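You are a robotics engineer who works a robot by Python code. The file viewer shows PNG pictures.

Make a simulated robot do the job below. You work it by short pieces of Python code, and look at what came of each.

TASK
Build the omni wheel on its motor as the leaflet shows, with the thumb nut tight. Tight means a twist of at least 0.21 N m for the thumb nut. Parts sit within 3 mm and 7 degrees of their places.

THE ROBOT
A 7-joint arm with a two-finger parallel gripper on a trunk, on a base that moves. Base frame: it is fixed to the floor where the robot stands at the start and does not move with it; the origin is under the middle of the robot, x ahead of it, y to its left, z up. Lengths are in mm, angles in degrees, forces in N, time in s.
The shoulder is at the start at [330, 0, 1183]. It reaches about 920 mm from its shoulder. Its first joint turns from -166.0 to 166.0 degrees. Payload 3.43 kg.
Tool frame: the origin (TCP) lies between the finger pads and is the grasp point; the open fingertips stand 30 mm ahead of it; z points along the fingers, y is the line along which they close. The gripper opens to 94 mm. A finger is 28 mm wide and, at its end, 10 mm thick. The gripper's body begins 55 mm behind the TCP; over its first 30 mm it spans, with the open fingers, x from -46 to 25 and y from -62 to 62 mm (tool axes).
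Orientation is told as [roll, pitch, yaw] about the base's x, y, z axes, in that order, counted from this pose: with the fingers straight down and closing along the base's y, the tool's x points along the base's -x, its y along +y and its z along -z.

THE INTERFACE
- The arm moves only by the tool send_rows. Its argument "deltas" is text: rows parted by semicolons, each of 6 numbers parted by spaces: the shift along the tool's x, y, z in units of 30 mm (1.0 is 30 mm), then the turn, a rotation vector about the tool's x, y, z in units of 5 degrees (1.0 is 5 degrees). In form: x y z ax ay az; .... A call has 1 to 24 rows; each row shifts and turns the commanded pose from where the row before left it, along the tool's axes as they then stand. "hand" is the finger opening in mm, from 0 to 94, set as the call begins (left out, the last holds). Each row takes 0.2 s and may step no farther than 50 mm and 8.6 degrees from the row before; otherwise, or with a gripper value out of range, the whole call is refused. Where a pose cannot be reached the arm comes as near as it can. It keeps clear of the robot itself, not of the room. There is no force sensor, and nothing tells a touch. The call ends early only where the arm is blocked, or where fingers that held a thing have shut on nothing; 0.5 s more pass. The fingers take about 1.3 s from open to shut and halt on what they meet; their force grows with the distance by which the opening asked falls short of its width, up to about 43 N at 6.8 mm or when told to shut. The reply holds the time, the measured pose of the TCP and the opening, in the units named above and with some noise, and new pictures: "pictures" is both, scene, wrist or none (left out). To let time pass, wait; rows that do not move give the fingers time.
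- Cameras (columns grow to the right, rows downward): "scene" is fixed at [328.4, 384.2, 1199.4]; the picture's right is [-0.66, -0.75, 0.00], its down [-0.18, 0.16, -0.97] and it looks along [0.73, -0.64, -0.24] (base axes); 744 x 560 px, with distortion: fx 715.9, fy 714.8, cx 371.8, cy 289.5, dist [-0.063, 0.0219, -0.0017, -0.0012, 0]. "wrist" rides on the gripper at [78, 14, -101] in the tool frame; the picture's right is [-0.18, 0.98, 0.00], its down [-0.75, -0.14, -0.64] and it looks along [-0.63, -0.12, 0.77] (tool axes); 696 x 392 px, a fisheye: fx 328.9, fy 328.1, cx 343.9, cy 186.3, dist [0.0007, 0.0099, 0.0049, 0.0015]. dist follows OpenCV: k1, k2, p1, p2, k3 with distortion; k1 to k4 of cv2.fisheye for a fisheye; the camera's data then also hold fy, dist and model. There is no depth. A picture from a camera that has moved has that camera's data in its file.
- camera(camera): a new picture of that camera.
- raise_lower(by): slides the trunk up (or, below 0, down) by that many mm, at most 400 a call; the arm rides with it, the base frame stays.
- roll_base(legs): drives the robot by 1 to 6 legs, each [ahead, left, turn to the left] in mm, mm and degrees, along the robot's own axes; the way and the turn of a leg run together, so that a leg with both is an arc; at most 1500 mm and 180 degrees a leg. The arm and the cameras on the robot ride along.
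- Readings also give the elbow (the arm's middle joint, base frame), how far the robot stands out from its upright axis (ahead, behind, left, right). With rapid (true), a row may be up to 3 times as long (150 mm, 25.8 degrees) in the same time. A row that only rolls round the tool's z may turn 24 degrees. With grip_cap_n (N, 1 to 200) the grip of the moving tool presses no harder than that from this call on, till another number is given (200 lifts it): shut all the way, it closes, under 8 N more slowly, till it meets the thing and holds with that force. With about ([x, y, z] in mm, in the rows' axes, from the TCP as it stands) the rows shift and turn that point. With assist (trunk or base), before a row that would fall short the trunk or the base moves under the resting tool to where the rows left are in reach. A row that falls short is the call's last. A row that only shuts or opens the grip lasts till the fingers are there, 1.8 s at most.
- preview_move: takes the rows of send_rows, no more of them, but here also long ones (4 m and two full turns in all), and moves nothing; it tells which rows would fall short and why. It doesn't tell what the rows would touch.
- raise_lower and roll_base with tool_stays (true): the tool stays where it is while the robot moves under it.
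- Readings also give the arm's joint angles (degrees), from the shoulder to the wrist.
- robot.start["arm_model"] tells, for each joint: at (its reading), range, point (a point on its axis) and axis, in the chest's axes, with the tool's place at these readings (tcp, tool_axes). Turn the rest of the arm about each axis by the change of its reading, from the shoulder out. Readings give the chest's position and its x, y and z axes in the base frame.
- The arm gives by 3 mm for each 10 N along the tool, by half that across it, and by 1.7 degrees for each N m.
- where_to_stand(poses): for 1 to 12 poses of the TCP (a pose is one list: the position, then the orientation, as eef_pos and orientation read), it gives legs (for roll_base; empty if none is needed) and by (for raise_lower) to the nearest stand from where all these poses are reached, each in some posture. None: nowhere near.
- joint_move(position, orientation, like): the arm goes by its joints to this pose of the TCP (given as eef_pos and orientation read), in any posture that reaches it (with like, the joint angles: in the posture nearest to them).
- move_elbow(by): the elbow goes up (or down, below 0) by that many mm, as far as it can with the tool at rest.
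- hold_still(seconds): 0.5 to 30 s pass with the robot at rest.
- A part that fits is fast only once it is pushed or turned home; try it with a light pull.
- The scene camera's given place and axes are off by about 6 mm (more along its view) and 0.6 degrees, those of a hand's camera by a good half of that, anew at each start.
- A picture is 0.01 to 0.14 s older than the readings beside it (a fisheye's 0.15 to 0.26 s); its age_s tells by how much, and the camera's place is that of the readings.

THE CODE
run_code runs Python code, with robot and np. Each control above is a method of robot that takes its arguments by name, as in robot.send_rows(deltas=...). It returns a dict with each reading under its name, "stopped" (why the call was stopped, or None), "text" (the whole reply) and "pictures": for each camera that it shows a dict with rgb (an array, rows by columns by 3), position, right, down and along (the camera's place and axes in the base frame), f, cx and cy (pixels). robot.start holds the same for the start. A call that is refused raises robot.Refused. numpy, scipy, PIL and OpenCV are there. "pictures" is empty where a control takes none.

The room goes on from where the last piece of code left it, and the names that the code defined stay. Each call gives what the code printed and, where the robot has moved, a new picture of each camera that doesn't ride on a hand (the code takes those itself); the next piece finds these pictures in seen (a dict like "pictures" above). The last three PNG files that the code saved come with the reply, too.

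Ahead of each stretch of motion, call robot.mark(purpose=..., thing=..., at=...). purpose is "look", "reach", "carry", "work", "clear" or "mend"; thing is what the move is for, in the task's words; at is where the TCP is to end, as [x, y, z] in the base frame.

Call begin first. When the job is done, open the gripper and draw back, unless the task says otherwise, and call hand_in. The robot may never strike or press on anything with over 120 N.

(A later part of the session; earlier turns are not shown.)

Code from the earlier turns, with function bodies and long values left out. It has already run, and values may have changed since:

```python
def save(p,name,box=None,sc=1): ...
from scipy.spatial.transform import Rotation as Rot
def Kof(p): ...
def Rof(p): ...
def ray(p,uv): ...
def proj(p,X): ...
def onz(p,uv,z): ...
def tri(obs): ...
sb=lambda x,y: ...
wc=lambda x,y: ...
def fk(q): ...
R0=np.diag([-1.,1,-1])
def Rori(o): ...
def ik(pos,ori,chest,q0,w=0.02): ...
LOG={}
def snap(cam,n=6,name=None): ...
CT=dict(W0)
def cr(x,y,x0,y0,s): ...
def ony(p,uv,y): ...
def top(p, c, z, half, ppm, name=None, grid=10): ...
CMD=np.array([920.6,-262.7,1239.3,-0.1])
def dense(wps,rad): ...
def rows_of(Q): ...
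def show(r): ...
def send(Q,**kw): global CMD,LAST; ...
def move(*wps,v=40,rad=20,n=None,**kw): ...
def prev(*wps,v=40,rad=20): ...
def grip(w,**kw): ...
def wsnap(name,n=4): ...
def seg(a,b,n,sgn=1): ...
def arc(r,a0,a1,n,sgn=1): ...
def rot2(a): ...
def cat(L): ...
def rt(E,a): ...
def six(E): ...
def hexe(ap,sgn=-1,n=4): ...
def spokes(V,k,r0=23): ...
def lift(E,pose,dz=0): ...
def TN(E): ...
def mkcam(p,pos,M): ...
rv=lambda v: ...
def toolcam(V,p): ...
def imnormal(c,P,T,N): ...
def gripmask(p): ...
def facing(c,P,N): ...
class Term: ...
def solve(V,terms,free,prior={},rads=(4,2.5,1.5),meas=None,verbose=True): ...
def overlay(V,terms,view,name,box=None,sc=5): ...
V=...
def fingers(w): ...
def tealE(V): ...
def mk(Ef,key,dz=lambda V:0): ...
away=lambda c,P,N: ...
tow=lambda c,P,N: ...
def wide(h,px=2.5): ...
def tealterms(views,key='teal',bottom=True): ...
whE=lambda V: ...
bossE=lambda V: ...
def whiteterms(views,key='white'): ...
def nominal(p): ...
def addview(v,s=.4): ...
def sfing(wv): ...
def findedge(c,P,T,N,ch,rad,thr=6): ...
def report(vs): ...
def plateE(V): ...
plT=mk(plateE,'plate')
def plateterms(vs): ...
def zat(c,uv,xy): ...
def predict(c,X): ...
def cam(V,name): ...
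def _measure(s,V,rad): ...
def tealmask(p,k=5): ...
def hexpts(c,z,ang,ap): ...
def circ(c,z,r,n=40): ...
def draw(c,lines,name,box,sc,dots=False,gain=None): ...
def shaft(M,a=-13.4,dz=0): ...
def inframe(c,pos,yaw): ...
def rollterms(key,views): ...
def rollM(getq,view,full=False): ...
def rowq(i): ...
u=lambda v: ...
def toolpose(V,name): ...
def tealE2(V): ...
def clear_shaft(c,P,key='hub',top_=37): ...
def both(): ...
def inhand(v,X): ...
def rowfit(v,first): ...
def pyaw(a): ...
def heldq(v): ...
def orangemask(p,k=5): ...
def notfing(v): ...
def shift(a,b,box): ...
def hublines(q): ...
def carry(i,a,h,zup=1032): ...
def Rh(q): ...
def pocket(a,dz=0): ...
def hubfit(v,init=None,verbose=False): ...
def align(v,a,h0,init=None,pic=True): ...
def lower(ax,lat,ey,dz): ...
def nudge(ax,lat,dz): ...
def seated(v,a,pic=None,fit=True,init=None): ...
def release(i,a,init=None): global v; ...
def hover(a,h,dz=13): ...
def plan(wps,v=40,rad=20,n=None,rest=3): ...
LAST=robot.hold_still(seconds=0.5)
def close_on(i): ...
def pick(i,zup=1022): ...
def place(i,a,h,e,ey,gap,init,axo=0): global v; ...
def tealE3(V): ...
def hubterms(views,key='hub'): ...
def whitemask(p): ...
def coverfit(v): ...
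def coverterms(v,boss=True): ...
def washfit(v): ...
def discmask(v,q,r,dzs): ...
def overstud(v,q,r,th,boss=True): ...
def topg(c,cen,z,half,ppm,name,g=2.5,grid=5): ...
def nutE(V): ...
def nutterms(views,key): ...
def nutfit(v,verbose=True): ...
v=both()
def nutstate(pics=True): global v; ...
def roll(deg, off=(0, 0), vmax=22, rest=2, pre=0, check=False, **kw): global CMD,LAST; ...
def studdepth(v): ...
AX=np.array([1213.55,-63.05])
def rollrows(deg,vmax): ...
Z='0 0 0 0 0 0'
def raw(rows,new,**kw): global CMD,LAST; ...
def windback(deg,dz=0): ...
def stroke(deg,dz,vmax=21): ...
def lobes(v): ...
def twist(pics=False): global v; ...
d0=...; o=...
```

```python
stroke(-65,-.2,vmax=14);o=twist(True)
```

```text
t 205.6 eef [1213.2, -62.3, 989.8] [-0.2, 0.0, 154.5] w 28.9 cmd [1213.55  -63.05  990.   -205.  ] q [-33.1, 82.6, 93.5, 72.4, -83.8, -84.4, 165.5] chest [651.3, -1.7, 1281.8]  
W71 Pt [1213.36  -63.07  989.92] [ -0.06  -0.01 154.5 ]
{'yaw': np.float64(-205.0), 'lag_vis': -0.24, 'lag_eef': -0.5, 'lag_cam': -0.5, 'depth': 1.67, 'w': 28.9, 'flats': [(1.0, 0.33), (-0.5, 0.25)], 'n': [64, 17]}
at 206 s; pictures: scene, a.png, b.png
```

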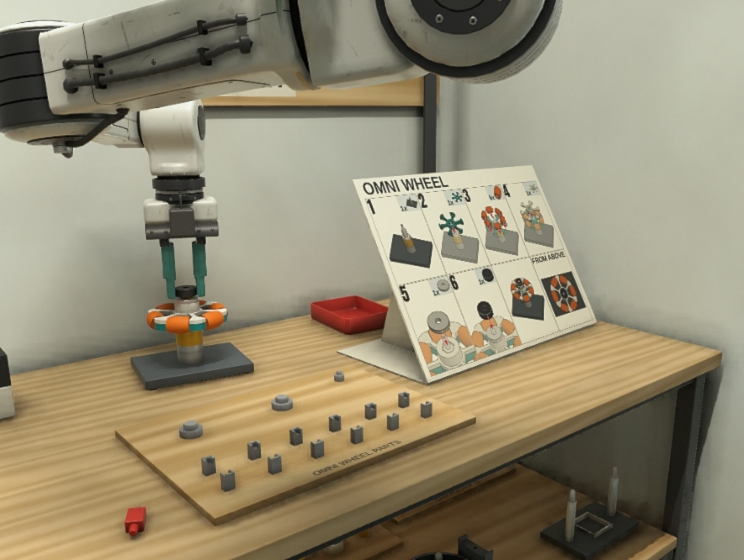

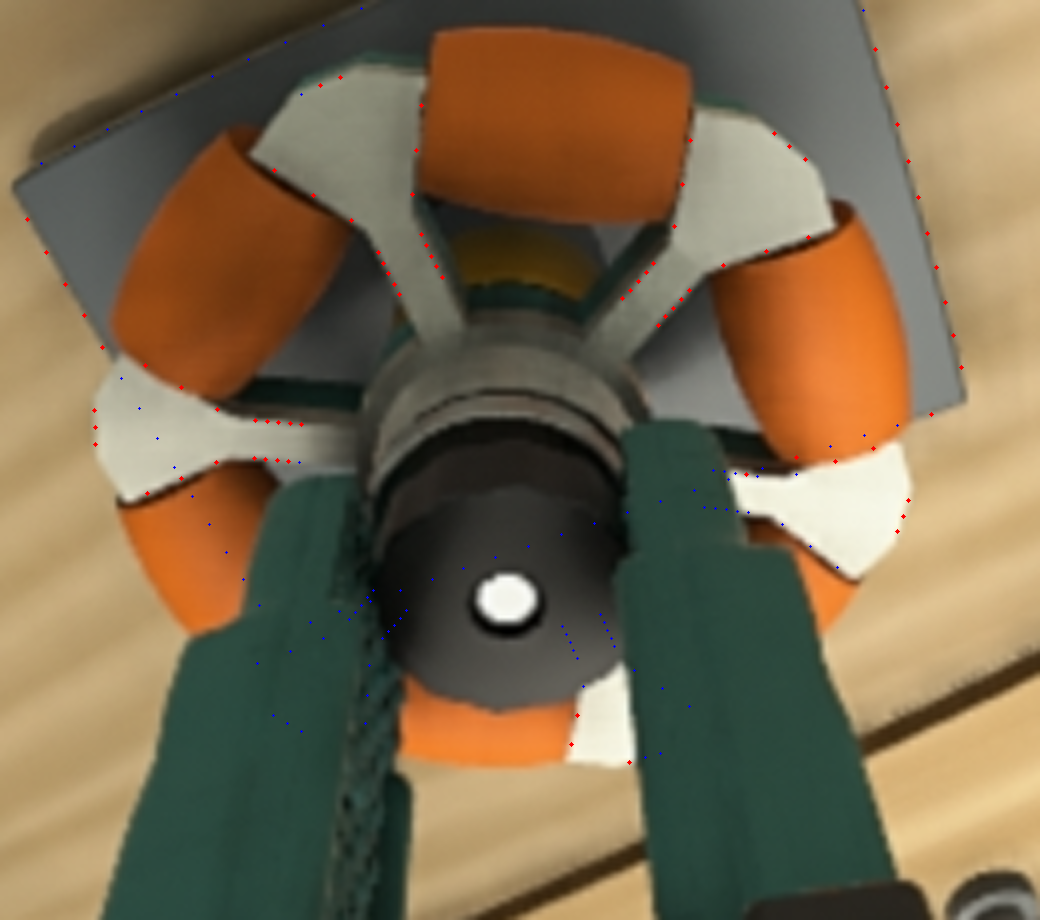

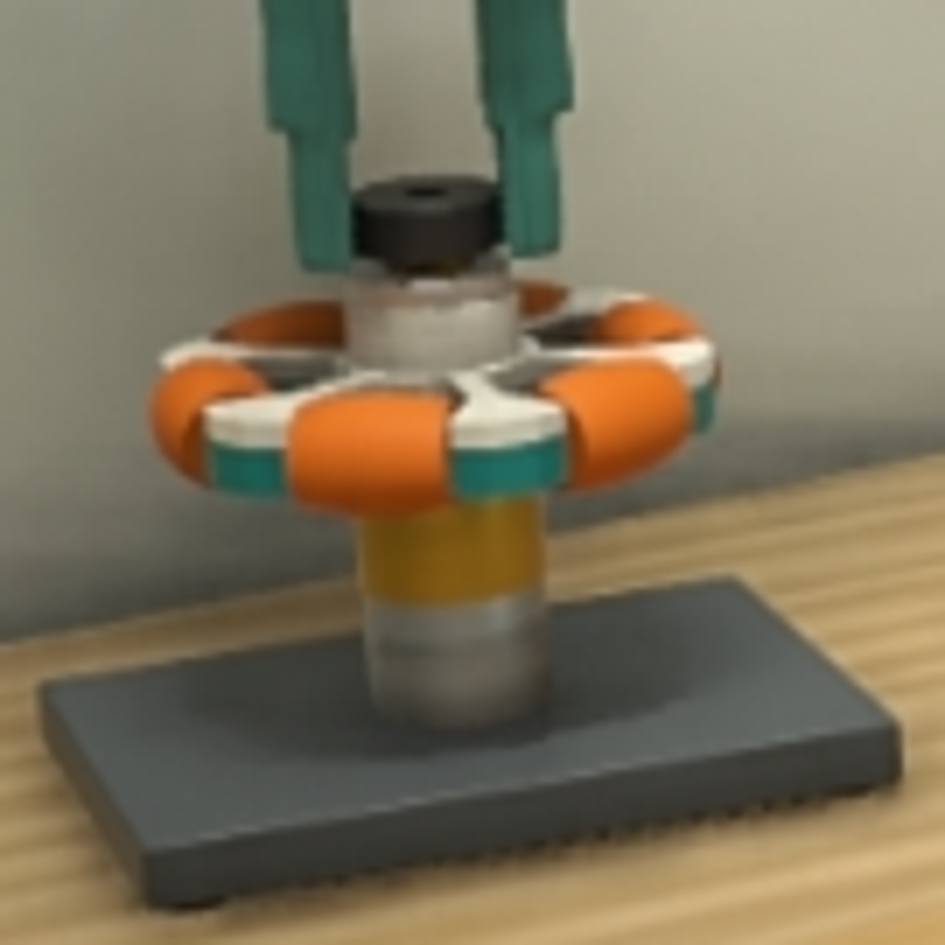

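```python
windback(270,0)
grip(0,grip_cap_n=8);V['hn'][2]=-18.2
o=twist()
def slip(o): 
    f=[x[0] for x in o['flats'] if x and x[1]>.12];return float(np.mean(f)) if len(f)<2 or abs(f[0]-f[1])<15 else f[0]
for k in range(6):
    stroke(-40,-.2 if k%2==0 else 0,vmax=13);o=twist(True)
    if abs(slip(o))>2 or o['lag_vis']>.2 or o['w']>29.05 or o['n'][0]<45: print('resistance');break
```

```text
t 206.4 eef [1212.6, -62.2, 990.1] [-0.2, 0.0, 154.5] w 40.1 cmd [1213.55  -63.05  990.   -205.  ] q [-33.1, 82.6, 93.5, 72.5, -83.8, -84.5, 165.5] chest [651.2, -1.8, 1281.9]  
t 209.7 eef [1213.5, -62.0, 990.0] [0.1, 0.1, 64.9] w 40.1 cmd [1213.55  -63.05  990.     65.  ] q [-33.1, 75.7, 83.1, 72.6, -74.5, -92.1, -103.3] chest [652.1, -0.7, 1279.8]  
t 211.1 eef [1213.0, -62.4, 990.0] [0.2, 0.2, 64.9] w 28.5 cmd [1213.55  -63.05  990.     65.  ] q [-33.1, 75.7, 83.1, 72.5, -74.5, -92.2, -103.3] chest [652.0, -0.7, 1279.8]  
W72 Pt [1213.39  -61.42  990.04] [ 0.12  0.17 64.87]
{'yaw': np.float64(65.0), 'lag_vis': -0.12, 'lag_eef': -0.1, 'lag_cam': -0.13, 'depth': 1.76, 'w': 28.5, 'flats': [(0.1, 0.33), None], 'n': [63, 7]}
t 212.8 eef [1212.9, -62.3, 989.9] [0.1, 0.2, 24.6] w 28.5 cmd [1213.55  -63.05  989.8    25.  ] q [-33.1, 76.9, 85.0, 72.4, -76.1, -90.9, -63.3] chest [651.7, -1.0, 1280.6]  
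W73 Pt [1213.78  -61.93  989.94] [ 0.2   0.23 24.7 ]
{'yaw': np.float64(25.0), 'lag_vis': -0.26, 'lag_eef': -0.4, 'lag_cam': -0.3, 'depth': 1.28, 'w': 28.5, 'flats': [(-0.6, 0.29), (-1.4, 0.24)], 'n': [64, 18]}
t 214.3 eef [1212.9, -62.1, 989.8] [0.0, 0.3, -15.4] w 28.5 cmd [1213.55  -63.05  989.8   -15.  ] q [-33.1, 78.9, 87.8, 72.3, -78.8, -88.9, -23.8] chest [652.0, -0.7, 1280.3]  
W74 Pt [1214.64  -61.89  989.4 ] [  0.07   0.21 -15.4 ]
{'yaw': np.float64(-15.0), 'lag_vis': -0.25, 'lag_eef': -0.4, 'lag_cam': -0.4, 'depth': 1.69, 'w': 28.5, 'flats': [(0.1, 0.28), (-2.9, 0.18)], 'n': [64, 18]}
t 216.0 eef [1213.4, -62.9, 990.2] [0.1, 0.3, -55.3] w 28.5 cmd [1213.55  -63.05  989.6   -55.  ] q [-33.1, 79.9, 89.3, 72.4, -80.0, -87.8, 15.9] chest [651.8, -0.9, 1280.2]  
W75 Pt [1213.14  -61.22  989.9 ] [  0.03   0.29 -55.38]
{'yaw': np.float64(-55.0), 'lag_vis': -0.07, 'lag_eef': -0.3, 'lag_cam': -0.38, 'depth': 1.38, 'w': 28.5, 'flats': [(0.9, 0.33), (-1.5, 0.27)], 'n': [64, 19]}
t 217.5 eef [1213.5, -63.0, 990.2] [-0.2, 0.3, -95.0] w 28.5 cmd [1213.55  -63.05  989.6   -95.  ] q [-33.1, 80.8, 90.5, 72.5, -81.1, -86.9, 55.3] chest [651.4, -1.2, 1280.5]  
W76 Pt [1214.8   -62.06  989.66] [ -0.09   0.27 -95.05]
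{'yaw': np.float64(-95.0), 'lag_vis': 0.58, 'lag_eef': 0.0, 'lag_cam': -0.05, 'depth': 1.38, 'w': 28.5, 'flats': [(1.8, 0.31), (-0.1, 0.31)], 'n': [64, 5]}
resistance
at 218 s; pictures: scene, a.png, b.png
```

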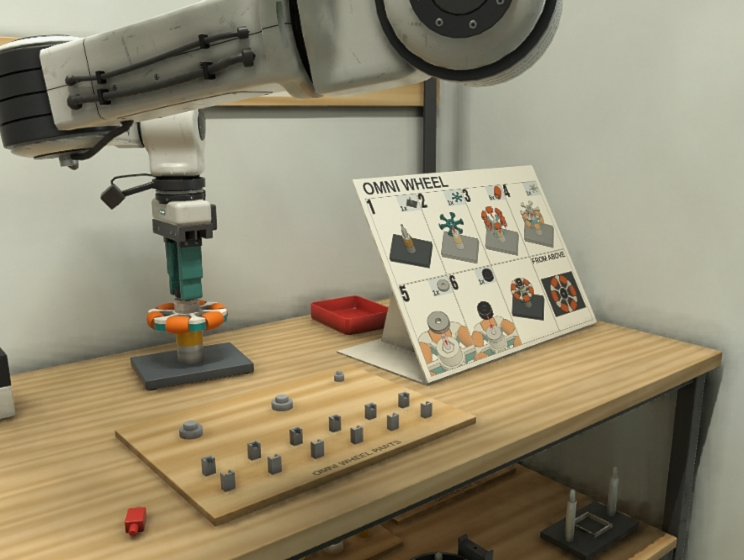

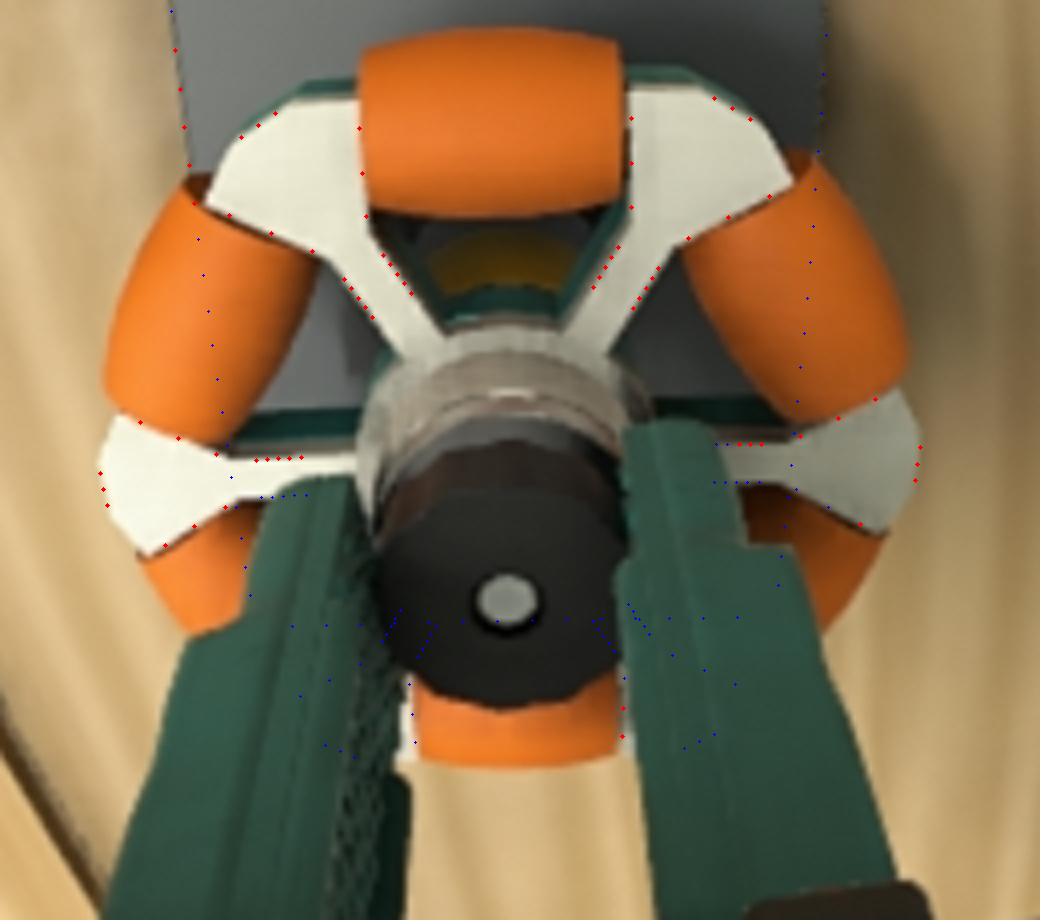

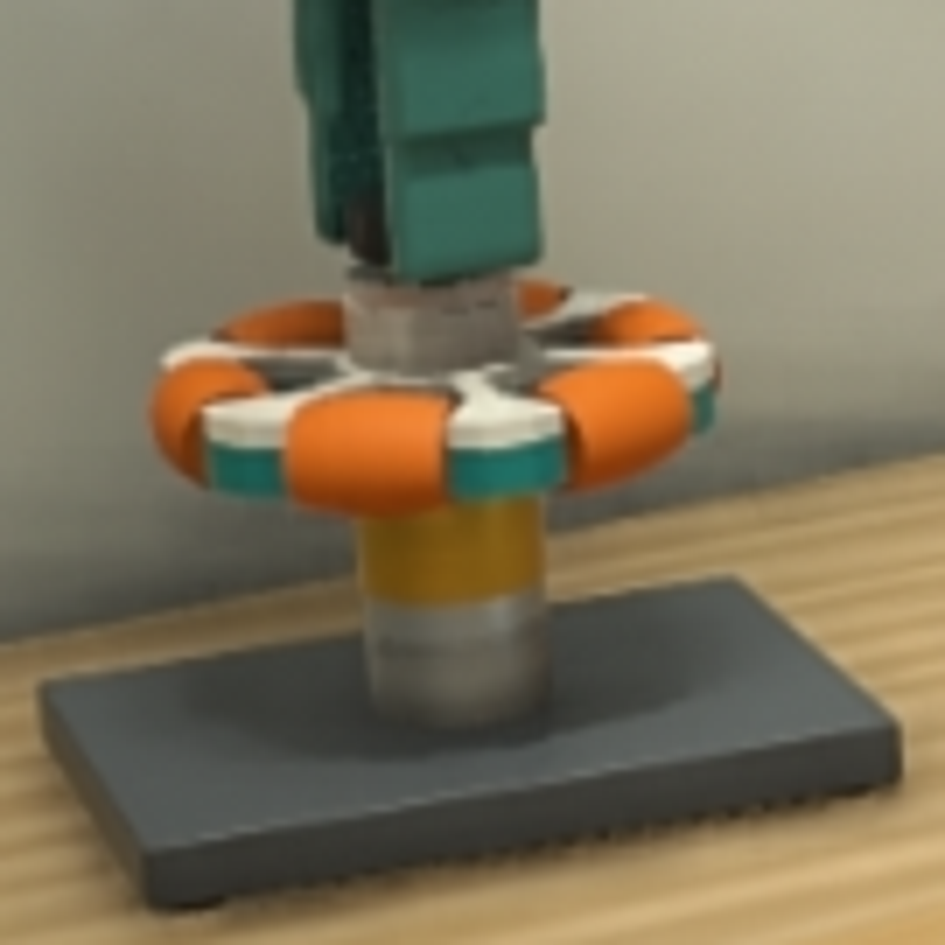

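```python
def platecheck(s):
    U=dict(V);T=plateterms([s]);solve(U,T,['plate'],{'plate':(V['plate'].copy(),[2,2,.02,5])},rads=(2.5,1.5,1.2),verbose=False);print('plate',s,U['plate']-V['plate'])
    return U['plate']-V['plate']
p0=platecheck('S71');platecheck('S76')
grip(0,grip_cap_n=22);o=twist()
stroke(-8,0,vmax=3);o=twist(True);platecheck('S'+v[1:])
```

```text
plate S71 [-0.7   0.02  0.   -0.21]
plate S76 [-0.72  0.    0.   -0.2 ]
t 218.2 eef [1213.5, -63.0, 990.2] [-0.1, 0.3, -95.1] w 28.4 cmd [1213.55  -63.05  989.6   -95.  ] q [-33.1, 80.8, 90.6, 72.4, -81.1, -87.0, 55.4] chest [651.4, -1.2, 1280.5]  
W77 Pt [1214.39  -61.61  989.94] [ -0.15   0.44 -95.15]
{'yaw': np.float64(-95.0), 'lag_vis': 0.52, 'lag_eef': -0.1, 'lag_cam': -0.15, 'depth': 1.28, 'w': 28.4, 'flats': [(2.3, 0.29), (0.2, 0.33)], 'n': [64, 6]}
t 219.5 eef [1213.5, -63.0, 990.1] [0.1, 0.3, -102.9] w 28.4 cmd [1213.55  -63.05  989.6  -103.  ] q [-33.1, 80.9, 91.1, 72.4, -81.3, -86.4, 63.2] chest [650.8, -0.2, 1282.1]  
W78 Pt [1214.34  -62.76  988.89] [  -0.01    0.31 -102.9 ]
{'yaw': np.float64(-103.0), 'lag_vis': 1.11, 'lag_eef': 0.1, 'lag_cam': 0.1, 'depth': 0.91, 'w': 28.4, 'flats': [(3.1, 0.29), (-2.7, 0.26)], 'n': [63, 7]}
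plate S78 [-0.67 -0.02  0.   -0.21]
at 220 s; pictures: scene, a.png, b.png
```

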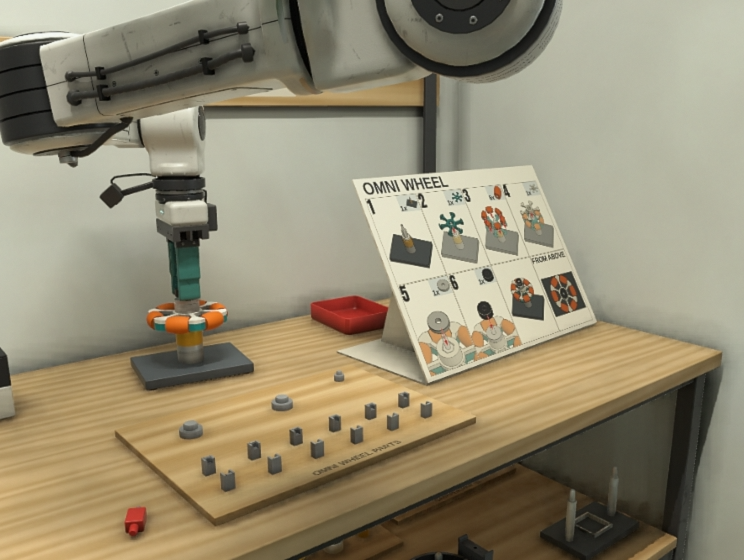

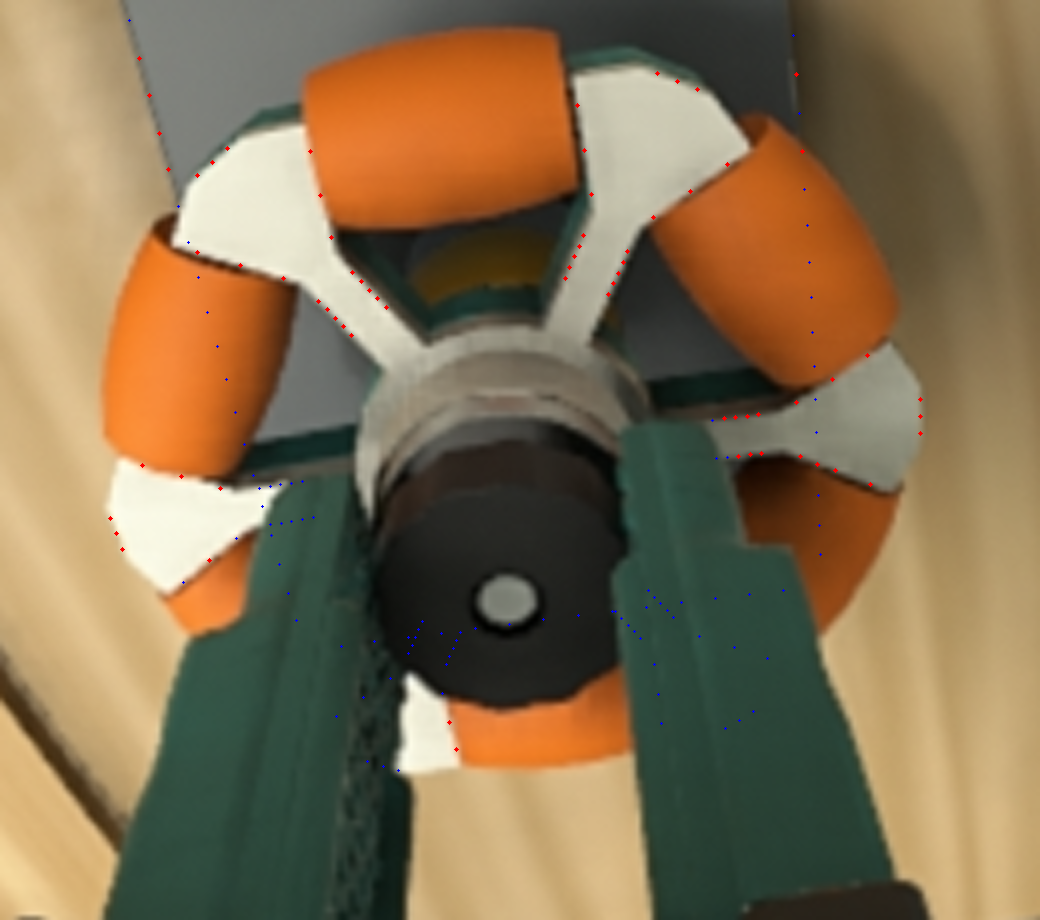

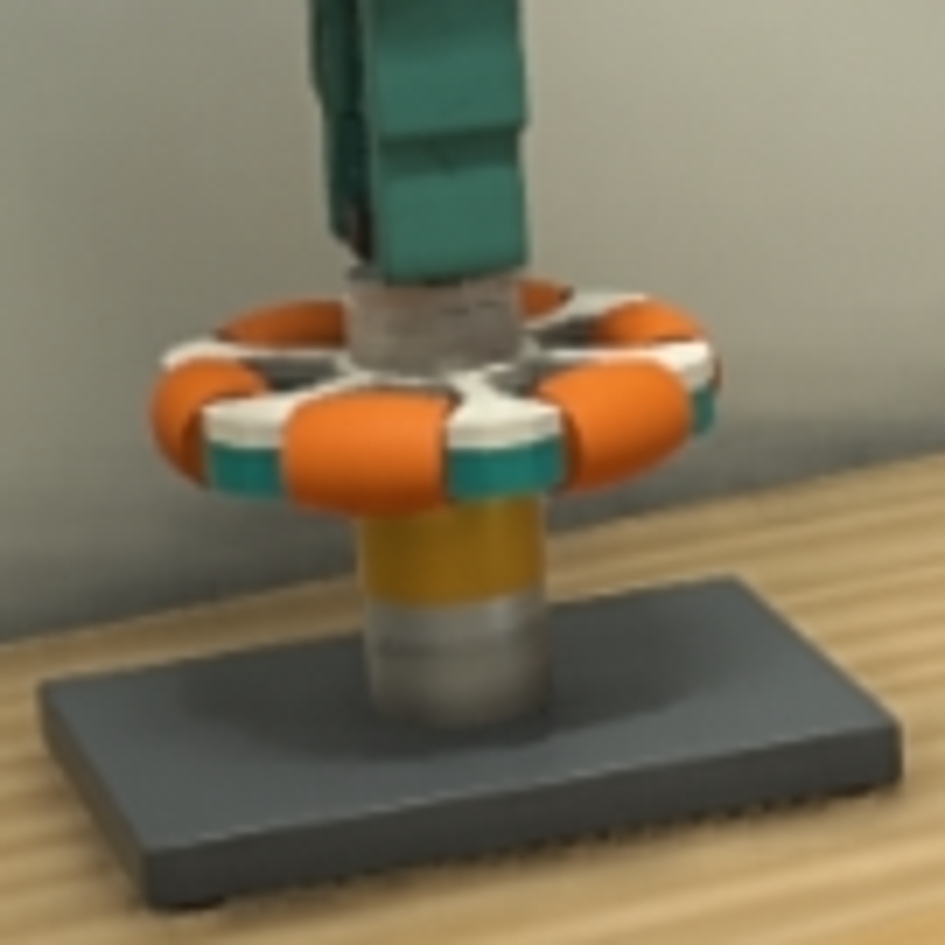

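```python
print(CMD)
robot.mark(purpose='work',thing='thumb nut',at=[float(CMD[0]),float(CMD[1]),float(CMD[2])])
stroke(-8,0,vmax=3); o=twist(True); print(platecheck('S'+v[1:]))
```

```text
[1213.55  -63.05  989.6  -103.  ]
t 220.8 eef [1213.5, -62.9, 990.1] [0.0, 0.1, -110.9] w 28.4 cmd [1213.55  -63.05  989.6  -111.  ] q [-33.2, 80.8, 90.9, 72.4, -81.4, -86.4, 71.3] chest [650.8, -0.3, 1282.1]  
W79 Pt [1213.31  -62.2   990.14] [  -0.06    0.13 -110.92]
{'yaw': np.float64(-111.0), 'lag_vis': 1.48, 'lag_eef': 0.1, 'lag_cam': 0.08, 'depth': 1.03, 'w': 28.4, 'flats': [(2.4, 0.28), (-0.0, 0.25)], 'n': [64, 4]}
plate S79 [-0.72 -0.07 -0.   -0.13]
[-0.72 -0.07 -0.   -0.13]
at 221 s; pictures: scene, a.png, b.png
```

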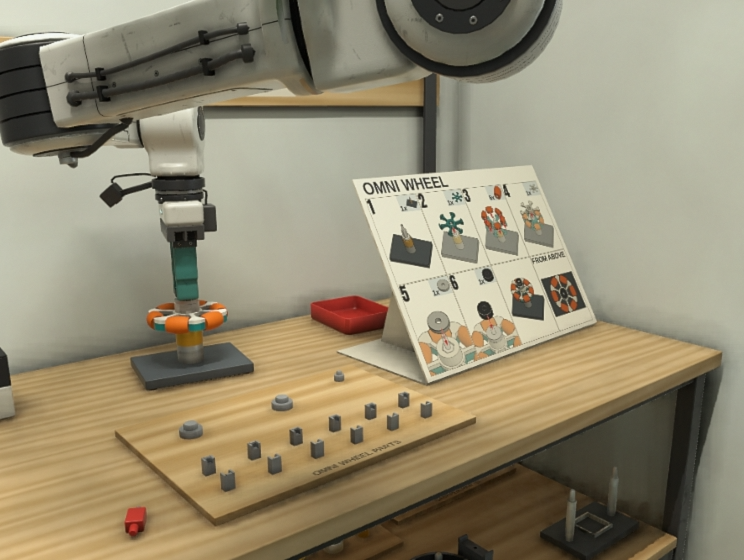

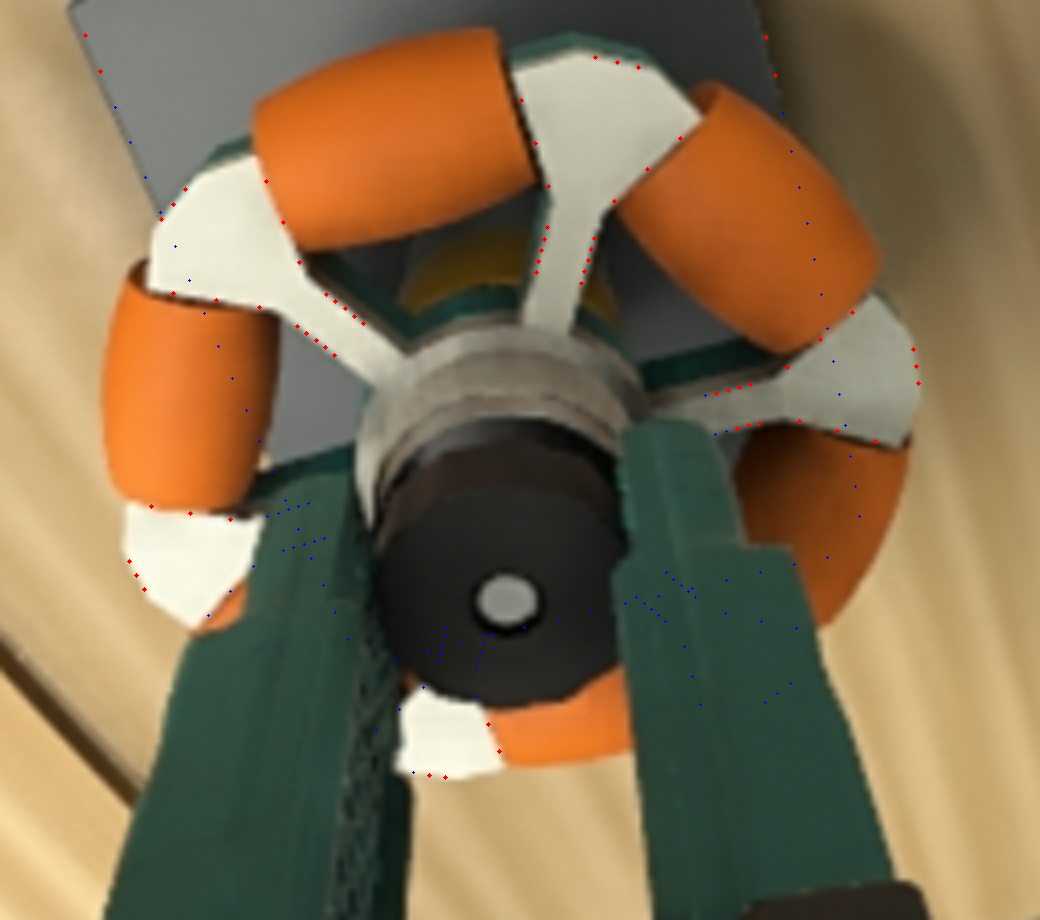

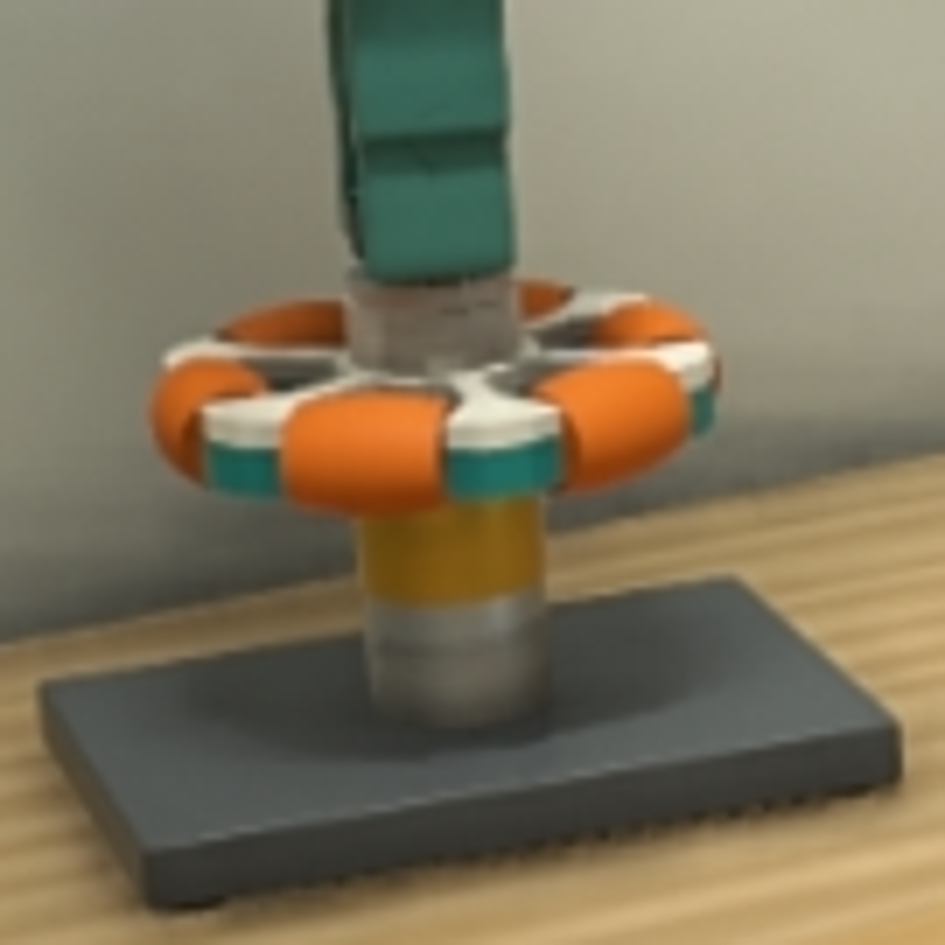

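```python
print([k for k in LOG.keys()][-24:])
for k in [k for k in LOG.keys() if k[0]=='W'][-10:]:
    try:
        yp=Rot.from_matrix(LOG[k]['Rt']@R0).as_euler('xyz',degrees=True)
        print(k,np.round(yp,2),lobes(k),studdepth(k))
    except Exception as e: print(k,e)
```

```text
['W68', 'S68', 'W69', 'S69', 'W70', 'S70', 'W71', 'S71', 'W72', 'S72', 'W73', 'S73', 'W74', 'S74', 'W75', 'S75', 'W76', 'S76', 'W77', 'S77', 'W78', 'S78', 'W79', 'S79']
W70 [  -0.13    0.15 -140.42] [(-0.2, 0.36), (-0.4, 0.24)] 1.27
W71 [ -0.06  -0.01 154.5 ] [(1.0, 0.34), (-0.3, 0.25)] 1.19
W72 [ 0.12  0.17 64.87] [(0.2, 0.32), None] 1.23
W73 [ 0.2   0.23 24.7 ] [(-0.4, 0.29), (12.0, 0.15)] 1.17
W74 [  0.07   0.21 -15.4 ] [(0.1, 0.22), (3.9, 0.09)] 1.07
W75 [  0.03   0.29 -55.38] [(0.8, 0.33), (-3.3, 0.19)] 0.97
W76 [ -0.09   0.27 -95.05] [(1.8, 0.29), (-0.0, 0.33)] 1.05
W77 [ -0.15   0.44 -95.15] [(2.3, 0.28), (-0.6, 0.35)] 1.06
W78 [  -0.01    0.31 -102.9 ] [(2.7, 0.29), (-1.3, 0.26)] 1.05
W79 [  -0.06    0.13 -110.92] [(2.4, 0.28), (-0.0, 0.25)] 1.04
at 221 s; pictures: none, as the robot has not moved
```

```python
import cv2
from PIL import Image
ims=[]
for k in ('S73','S75','S77','S78','S79'):
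    im=np.asarray(LOG[k]['rgb']).astype(np.float32)[295:340,140:235]
    ims.append(cv2.resize(im,None,fx=6,fy=6,interpolation=cv2.INTER_CUBIC))
Image.fromarray(np.clip(np.vstack(ims),0,255).astype(np.uint8)).save('a.png')
print(LOG['W79'].keys())
```

```text
dict_keys(['position', 'right', 'down', 'along', 'f', 'cx', 'cy', 'fy', 'dist', 'model', 'age_s', 'rgb', 'sd', 'reply', 'cmd', 'eef', 'ori', 'w', 'q', 'Rt', 'Pt', 'mask', 'held', 'Pn', 'Rn'])
at 221 s; pictures: a.png
```

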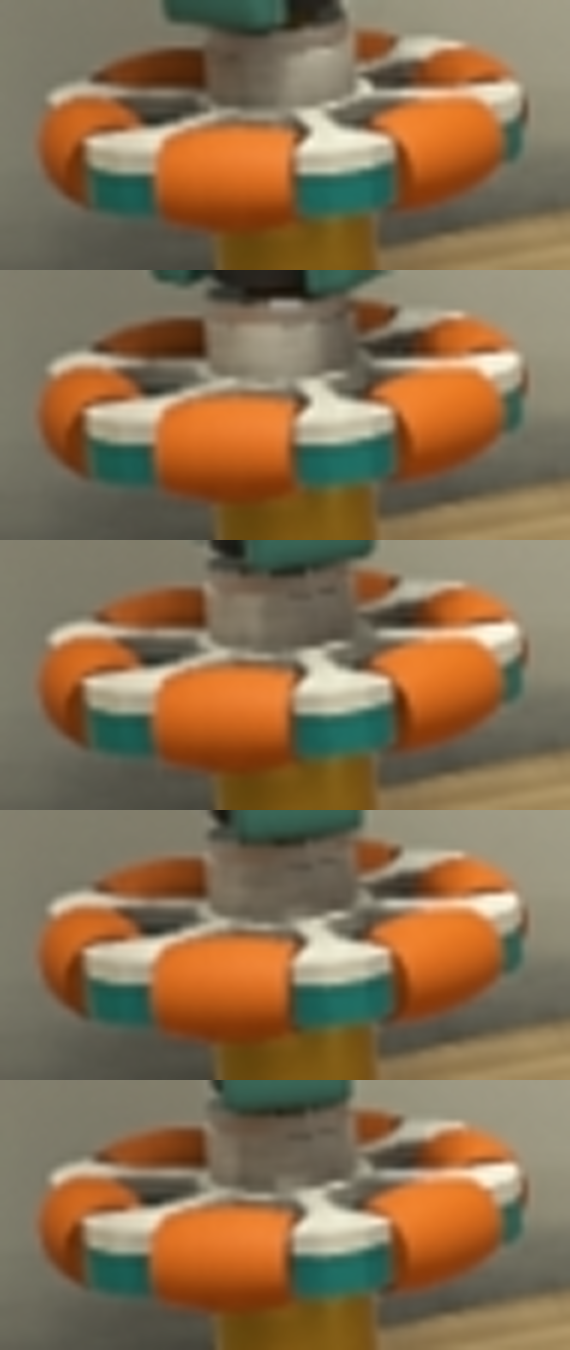

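```python
stroke(-15,0,vmax=4); o=twist(True); platecheck('S'+v[1:])
def yawavg(n=12):
    ys=[]
    for _ in range(n):
        r=robot.camera(camera='wrist');p=r['pictures']['wrist']
        Rt=Rof(p)@Rof(CT).T
        ys.append(Rot.from_matrix(Rt@R0).as_euler('xyz',degrees=True)[2])
    ys=(np.array(ys)-CMD[3]+180)%360-180
    return ys.mean().round(3),ys.std().round(3)
print(yawavg())
```

```text
t 222.6 eef [1213.6, -62.9, 990.1] [-0.1, 0.0, -125.9] w 28.4 cmd [1213.55  -63.05  989.6  -126.  ] q [-33.1, 82.0, 92.4, 72.4, -83.0, -85.3, 86.1] chest [651.7, -1.0, 1279.6]  
W80 Pt [1214.25  -61.55  988.84] [  -0.09    0.06 -125.97]
{'yaw': np.float64(-126.0), 'lag_vis': 2.15, 'lag_eef': 0.1, 'lag_cam': 0.03, 'depth': 1.13, 'w': 28.4, 'flats': [(2.1, 0.22), (2.6, 0.14)], 'n': [63, 8]}
plate S80 [-0.65  0.03  0.   -0.16]
(np.float64(0.034), np.float64(0.0))
at 223 s; pictures: scene, a.png, b.png
```

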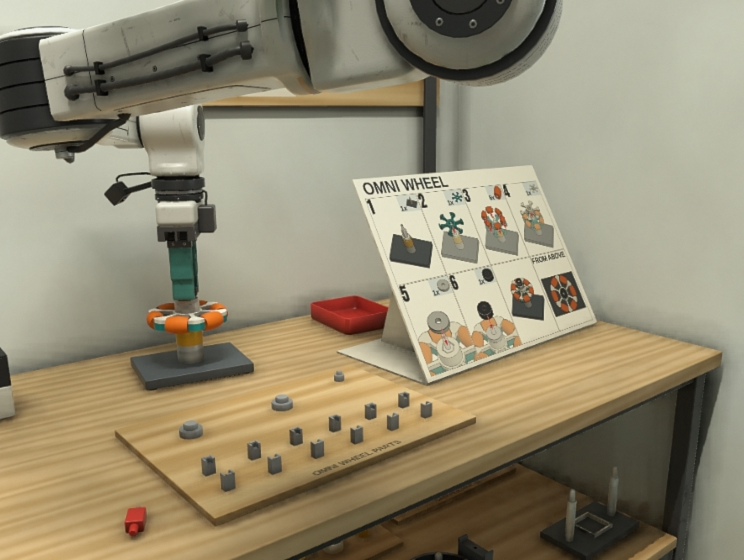

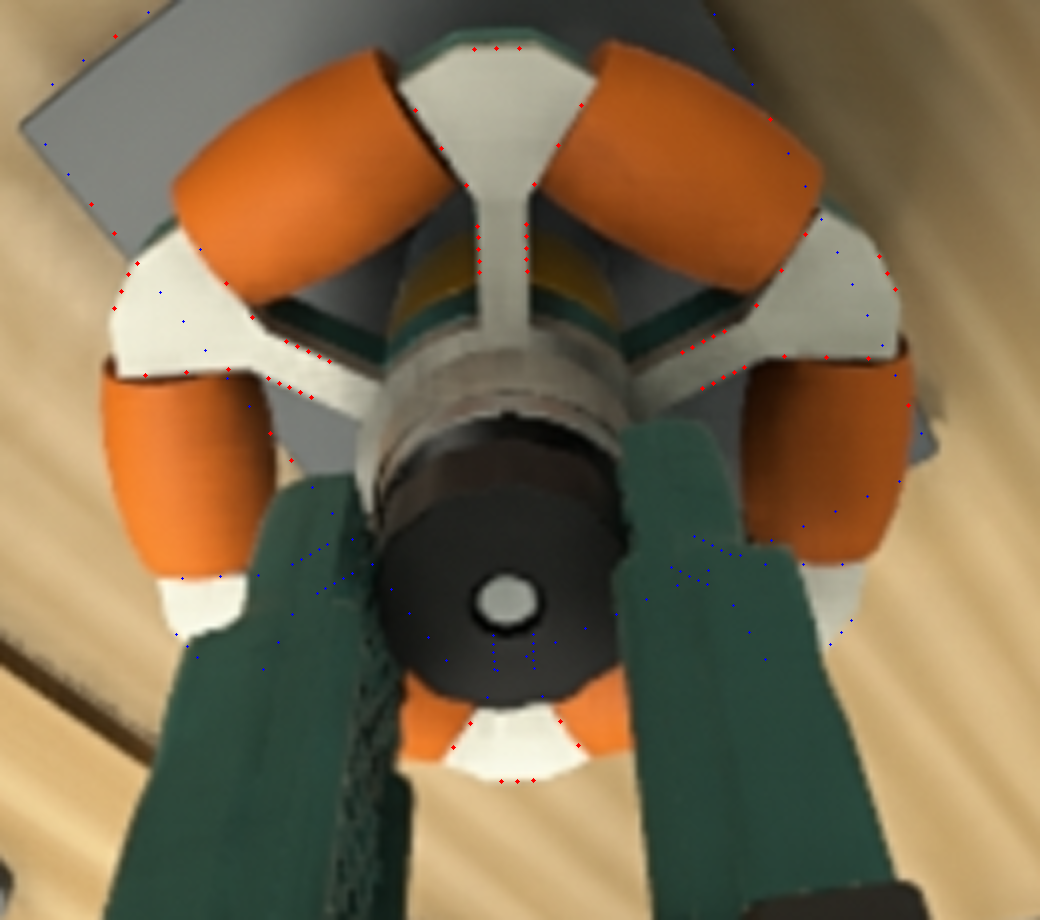

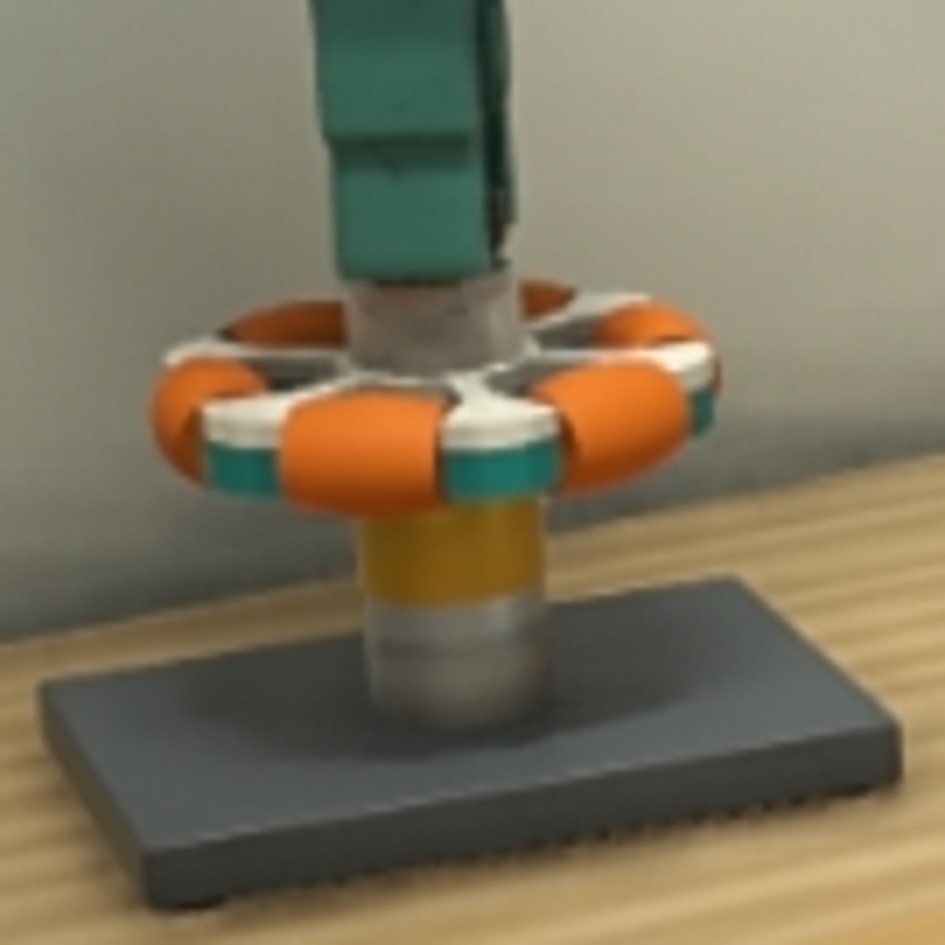

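```python
ims=[]
for k in ('W74','W75','W77','W78','W79','W80'):
    im=np.asarray(LOG[k]['rgb']).astype(np.float32)[75:185,300:395]
    im=255*np.clip(im/150,0,1)**0.7
    ims.append(cv2.resize(im,None,fx=5,fy=5,interpolation=cv2.INTER_CUBIC))
Image.fromarray(np.clip(np.vstack([np.hstack(ims[:3]),np.hstack(ims[3:])]),0,255).astype(np.uint8)).save('a.png')
for k in [k for k in LOG.keys() if k[0]=='W'][-22:]:
    p=LOG[k]
    yp=Rot.from_matrix(p['Rt']@R0).as_euler('xyz',degrees=True)
    wr=lambda a:round(float((a+180)%360-180),2)
    print(k,np.round(p['cmd'],2),'eef',p['eef'],p['ori'],'lag',wr(p['ori'][2]-p['cmd'][3]),wr(yp[2]-p['cmd'][3]),'w',p['w'],'J7',p['q'][6])
```

```text
W59 [1213.82  -63.88  999.5   120.  ] eef [1214.5  -63.   999.2] [  0.1  -0.1 120.1] lag 0.1 0.09 w 28.3 J7 -157.7
W60 [1214.07  -63.88  994.5   120.  ] eef [1213.3  -63.   995.1] [  0.1  -0.2 120.1] lag 0.1 0.16 w 28.3 J7 -157.5
W61 [1214.07  -63.88  991.    120.  ] eef [1214.4  -63.   994.4] [  0.1  -0.2 120.1] lag 0.1 0.17 w 28.3 J7 -157.5
W62 [1212.52  -62.73  991.    -13.  ] eef [1213.4  -61.3  993.2] [  0.3  -0.2 -13. ] lag 0.0 -0.11 w 28.3 J7 -26.4
W63 [1214.53  -63.33  991.   -200.  ] eef [1213.5  -61.5  993.1] [  0.1  -0.1 159.8] lag -0.2 -0.28 w 28.3 J7 160.7
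W64 [1213.55  -63.05  991.    130.  ] eef [1214.5  -62.2  990.4] [  0.1   0.  129.7] lag -0.3 -0.2 w 28.4 J7 -167.0
W65 [1213.55  -63.05  990.1  -200.  ] eef [1213.4  -63.1  989.7] [ -0.1   0.  159.9] lag -0.1 -0.33 w 28.4 J7 160.5
W66 [1213.55  -63.05  990.4  -200.  ] eef [1215.   -63.4  988.6] [ -0.1   0.1 159.7] lag -0.3 -0.43 w 28.5 J7 160.5
W67 [1213.55  -63.05  990.7   130.  ] eef [1214.4  -62.6  991.9] [  0.2  -0.2 129.9] lag -0.1 -0.13 w 28.9 J7 -167.4
W68 [1213.55  -63.05  990.2   -10.  ] eef [1213.9  -62.4  991.4] [  0.    0.  -10.2] lag -0.2 -0.18 w 28.9 J7 -29.0
W69 [1213.55  -63.05  990.2   -80.  ] eef [1213.1  -61.9  990.2] [  0.    0.1 -80.2] lag -0.2 -0.17 w 28.9 J7 40.7
W70 [1213.55  -63.05  990.2  -140.  ] eef [1213.2  -62.1  990. ] [  -0.1    0.1 -140.3] lag -0.3 -0.42 w 28.9 J7 100.5
W71 [1213.55  -63.05  990.   -205.  ] eef [1213.2  -62.3  989.8] [ -0.2   0.  154.5] lag -0.5 -0.5 w 28.9 J7 165.5
W72 [1213.55  -63.05  990.     65.  ] eef [1213.   -62.4  990. ] [ 0.2  0.2 64.9] lag -0.1 -0.13 w 28.5 J7 -103.3
W73 [1213.55  -63.05  989.8    25.  ] eef [1212.9  -62.3  989.9] [ 0.1  0.2 24.6] lag -0.4 -0.3 w 28.5 J7 -63.3
W74 [1213.55  -63.05  989.8   -15.  ] eef [1212.9  -62.1  989.8] [  0.    0.3 -15.4] lag -0.4 -0.4 w 28.5 J7 -23.8
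W75 [1213.55  -63.05  989.6   -55.  ] eef [1213.4  -62.9  990.2] [  0.1   0.3 -55.3] lag -0.3 -0.38 w 28.5 J7 15.9
W76 [1213.55  -63.05  989.6   -95.  ] eef [1213.5  -63.   990.2] [ -0.2   0.3 -95. ] lag 0.0 -0.05 w 28.5 J7 55.3
W77 [1213.55  -63.05  989.6   -95.  ] eef [1213.5  -63.   990.2] [ -0.1   0.3 -95.1] lag -0.1 -0.15 w 28.4 J7 55.4
W78 [1213.55  -63.05  989.6  -103.  ] eef [1213.5  -63.   990.1] [   0.1    0.3 -102.9] lag 0.1 0.1 w 28.4 J7 63.2
W79 [1213.55  -63.05  989.6  -111.  ] eef [1213.5  -62.9  990.1] [   0.     0.1 -110.9] lag 0.1 0.08 w 28.4 J7 71.3
W80 [1213.55  -63.05  989.6  -126.  ] eef [1213.6  -62.9  990.1] [  -0.1    0.  -125.9] lag 0.1 0.03 w 28.4 J7 86.1
at 223 s; pictures: a.png
```

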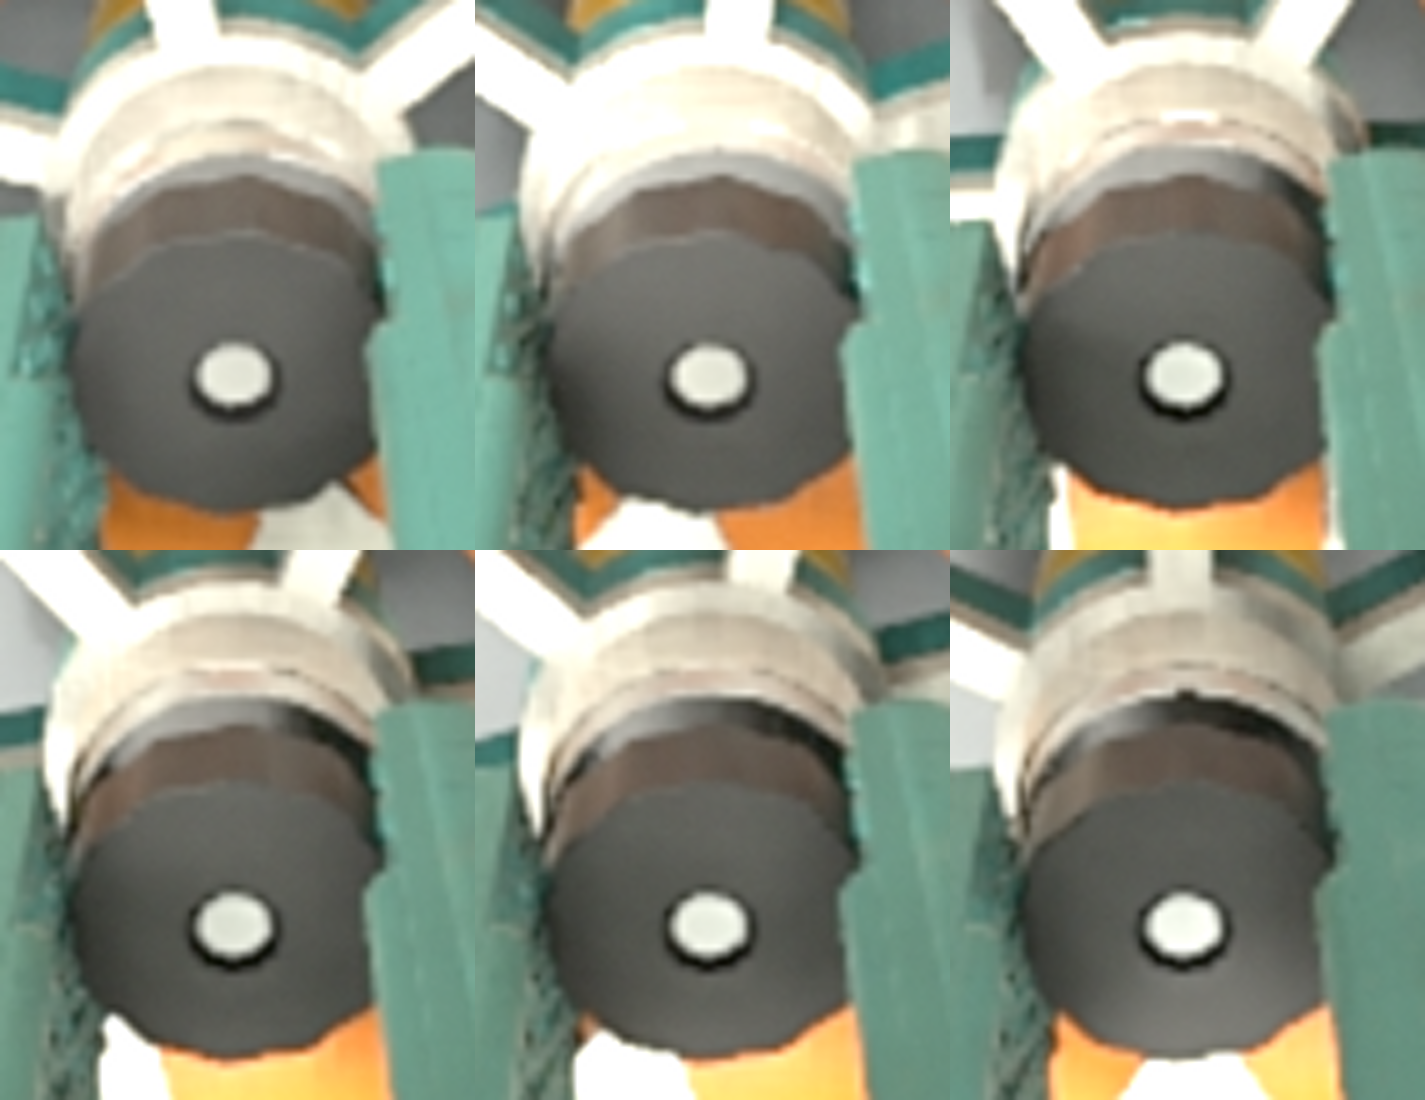

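```python
stroke(-25,0,vmax=7); o=twist(True); platecheck('S'+v[1:])
```

```text
t 224.3 eef [1213.4, -63.2, 990.0] [-0.3, 0.1, -150.5] w 28.4 cmd [1213.55  -63.05  989.6  -151.  ] q [-33.1, 81.8, 92.2, 72.4, -82.7, -85.6, 110.6] chest [651.6, -1.1, 1279.7]  
W81 Pt [1215.24  -61.3   988.62] [  -0.13    0.15 -150.5 ]
{'yaw': np.float64(-151.0), 'lag_vis': 3.24, 'lag_eef': 0.5, 'lag_cam': 0.5, 'depth': 0.9, 'w': 28.4, 'flats': [(5.6, 0.21), (2.3, 0.29)], 'n': [64, 7]}
plate S81 [-0.71  0.    0.   -0.23]
at 224 s; pictures: scene, a.png, b.png
```

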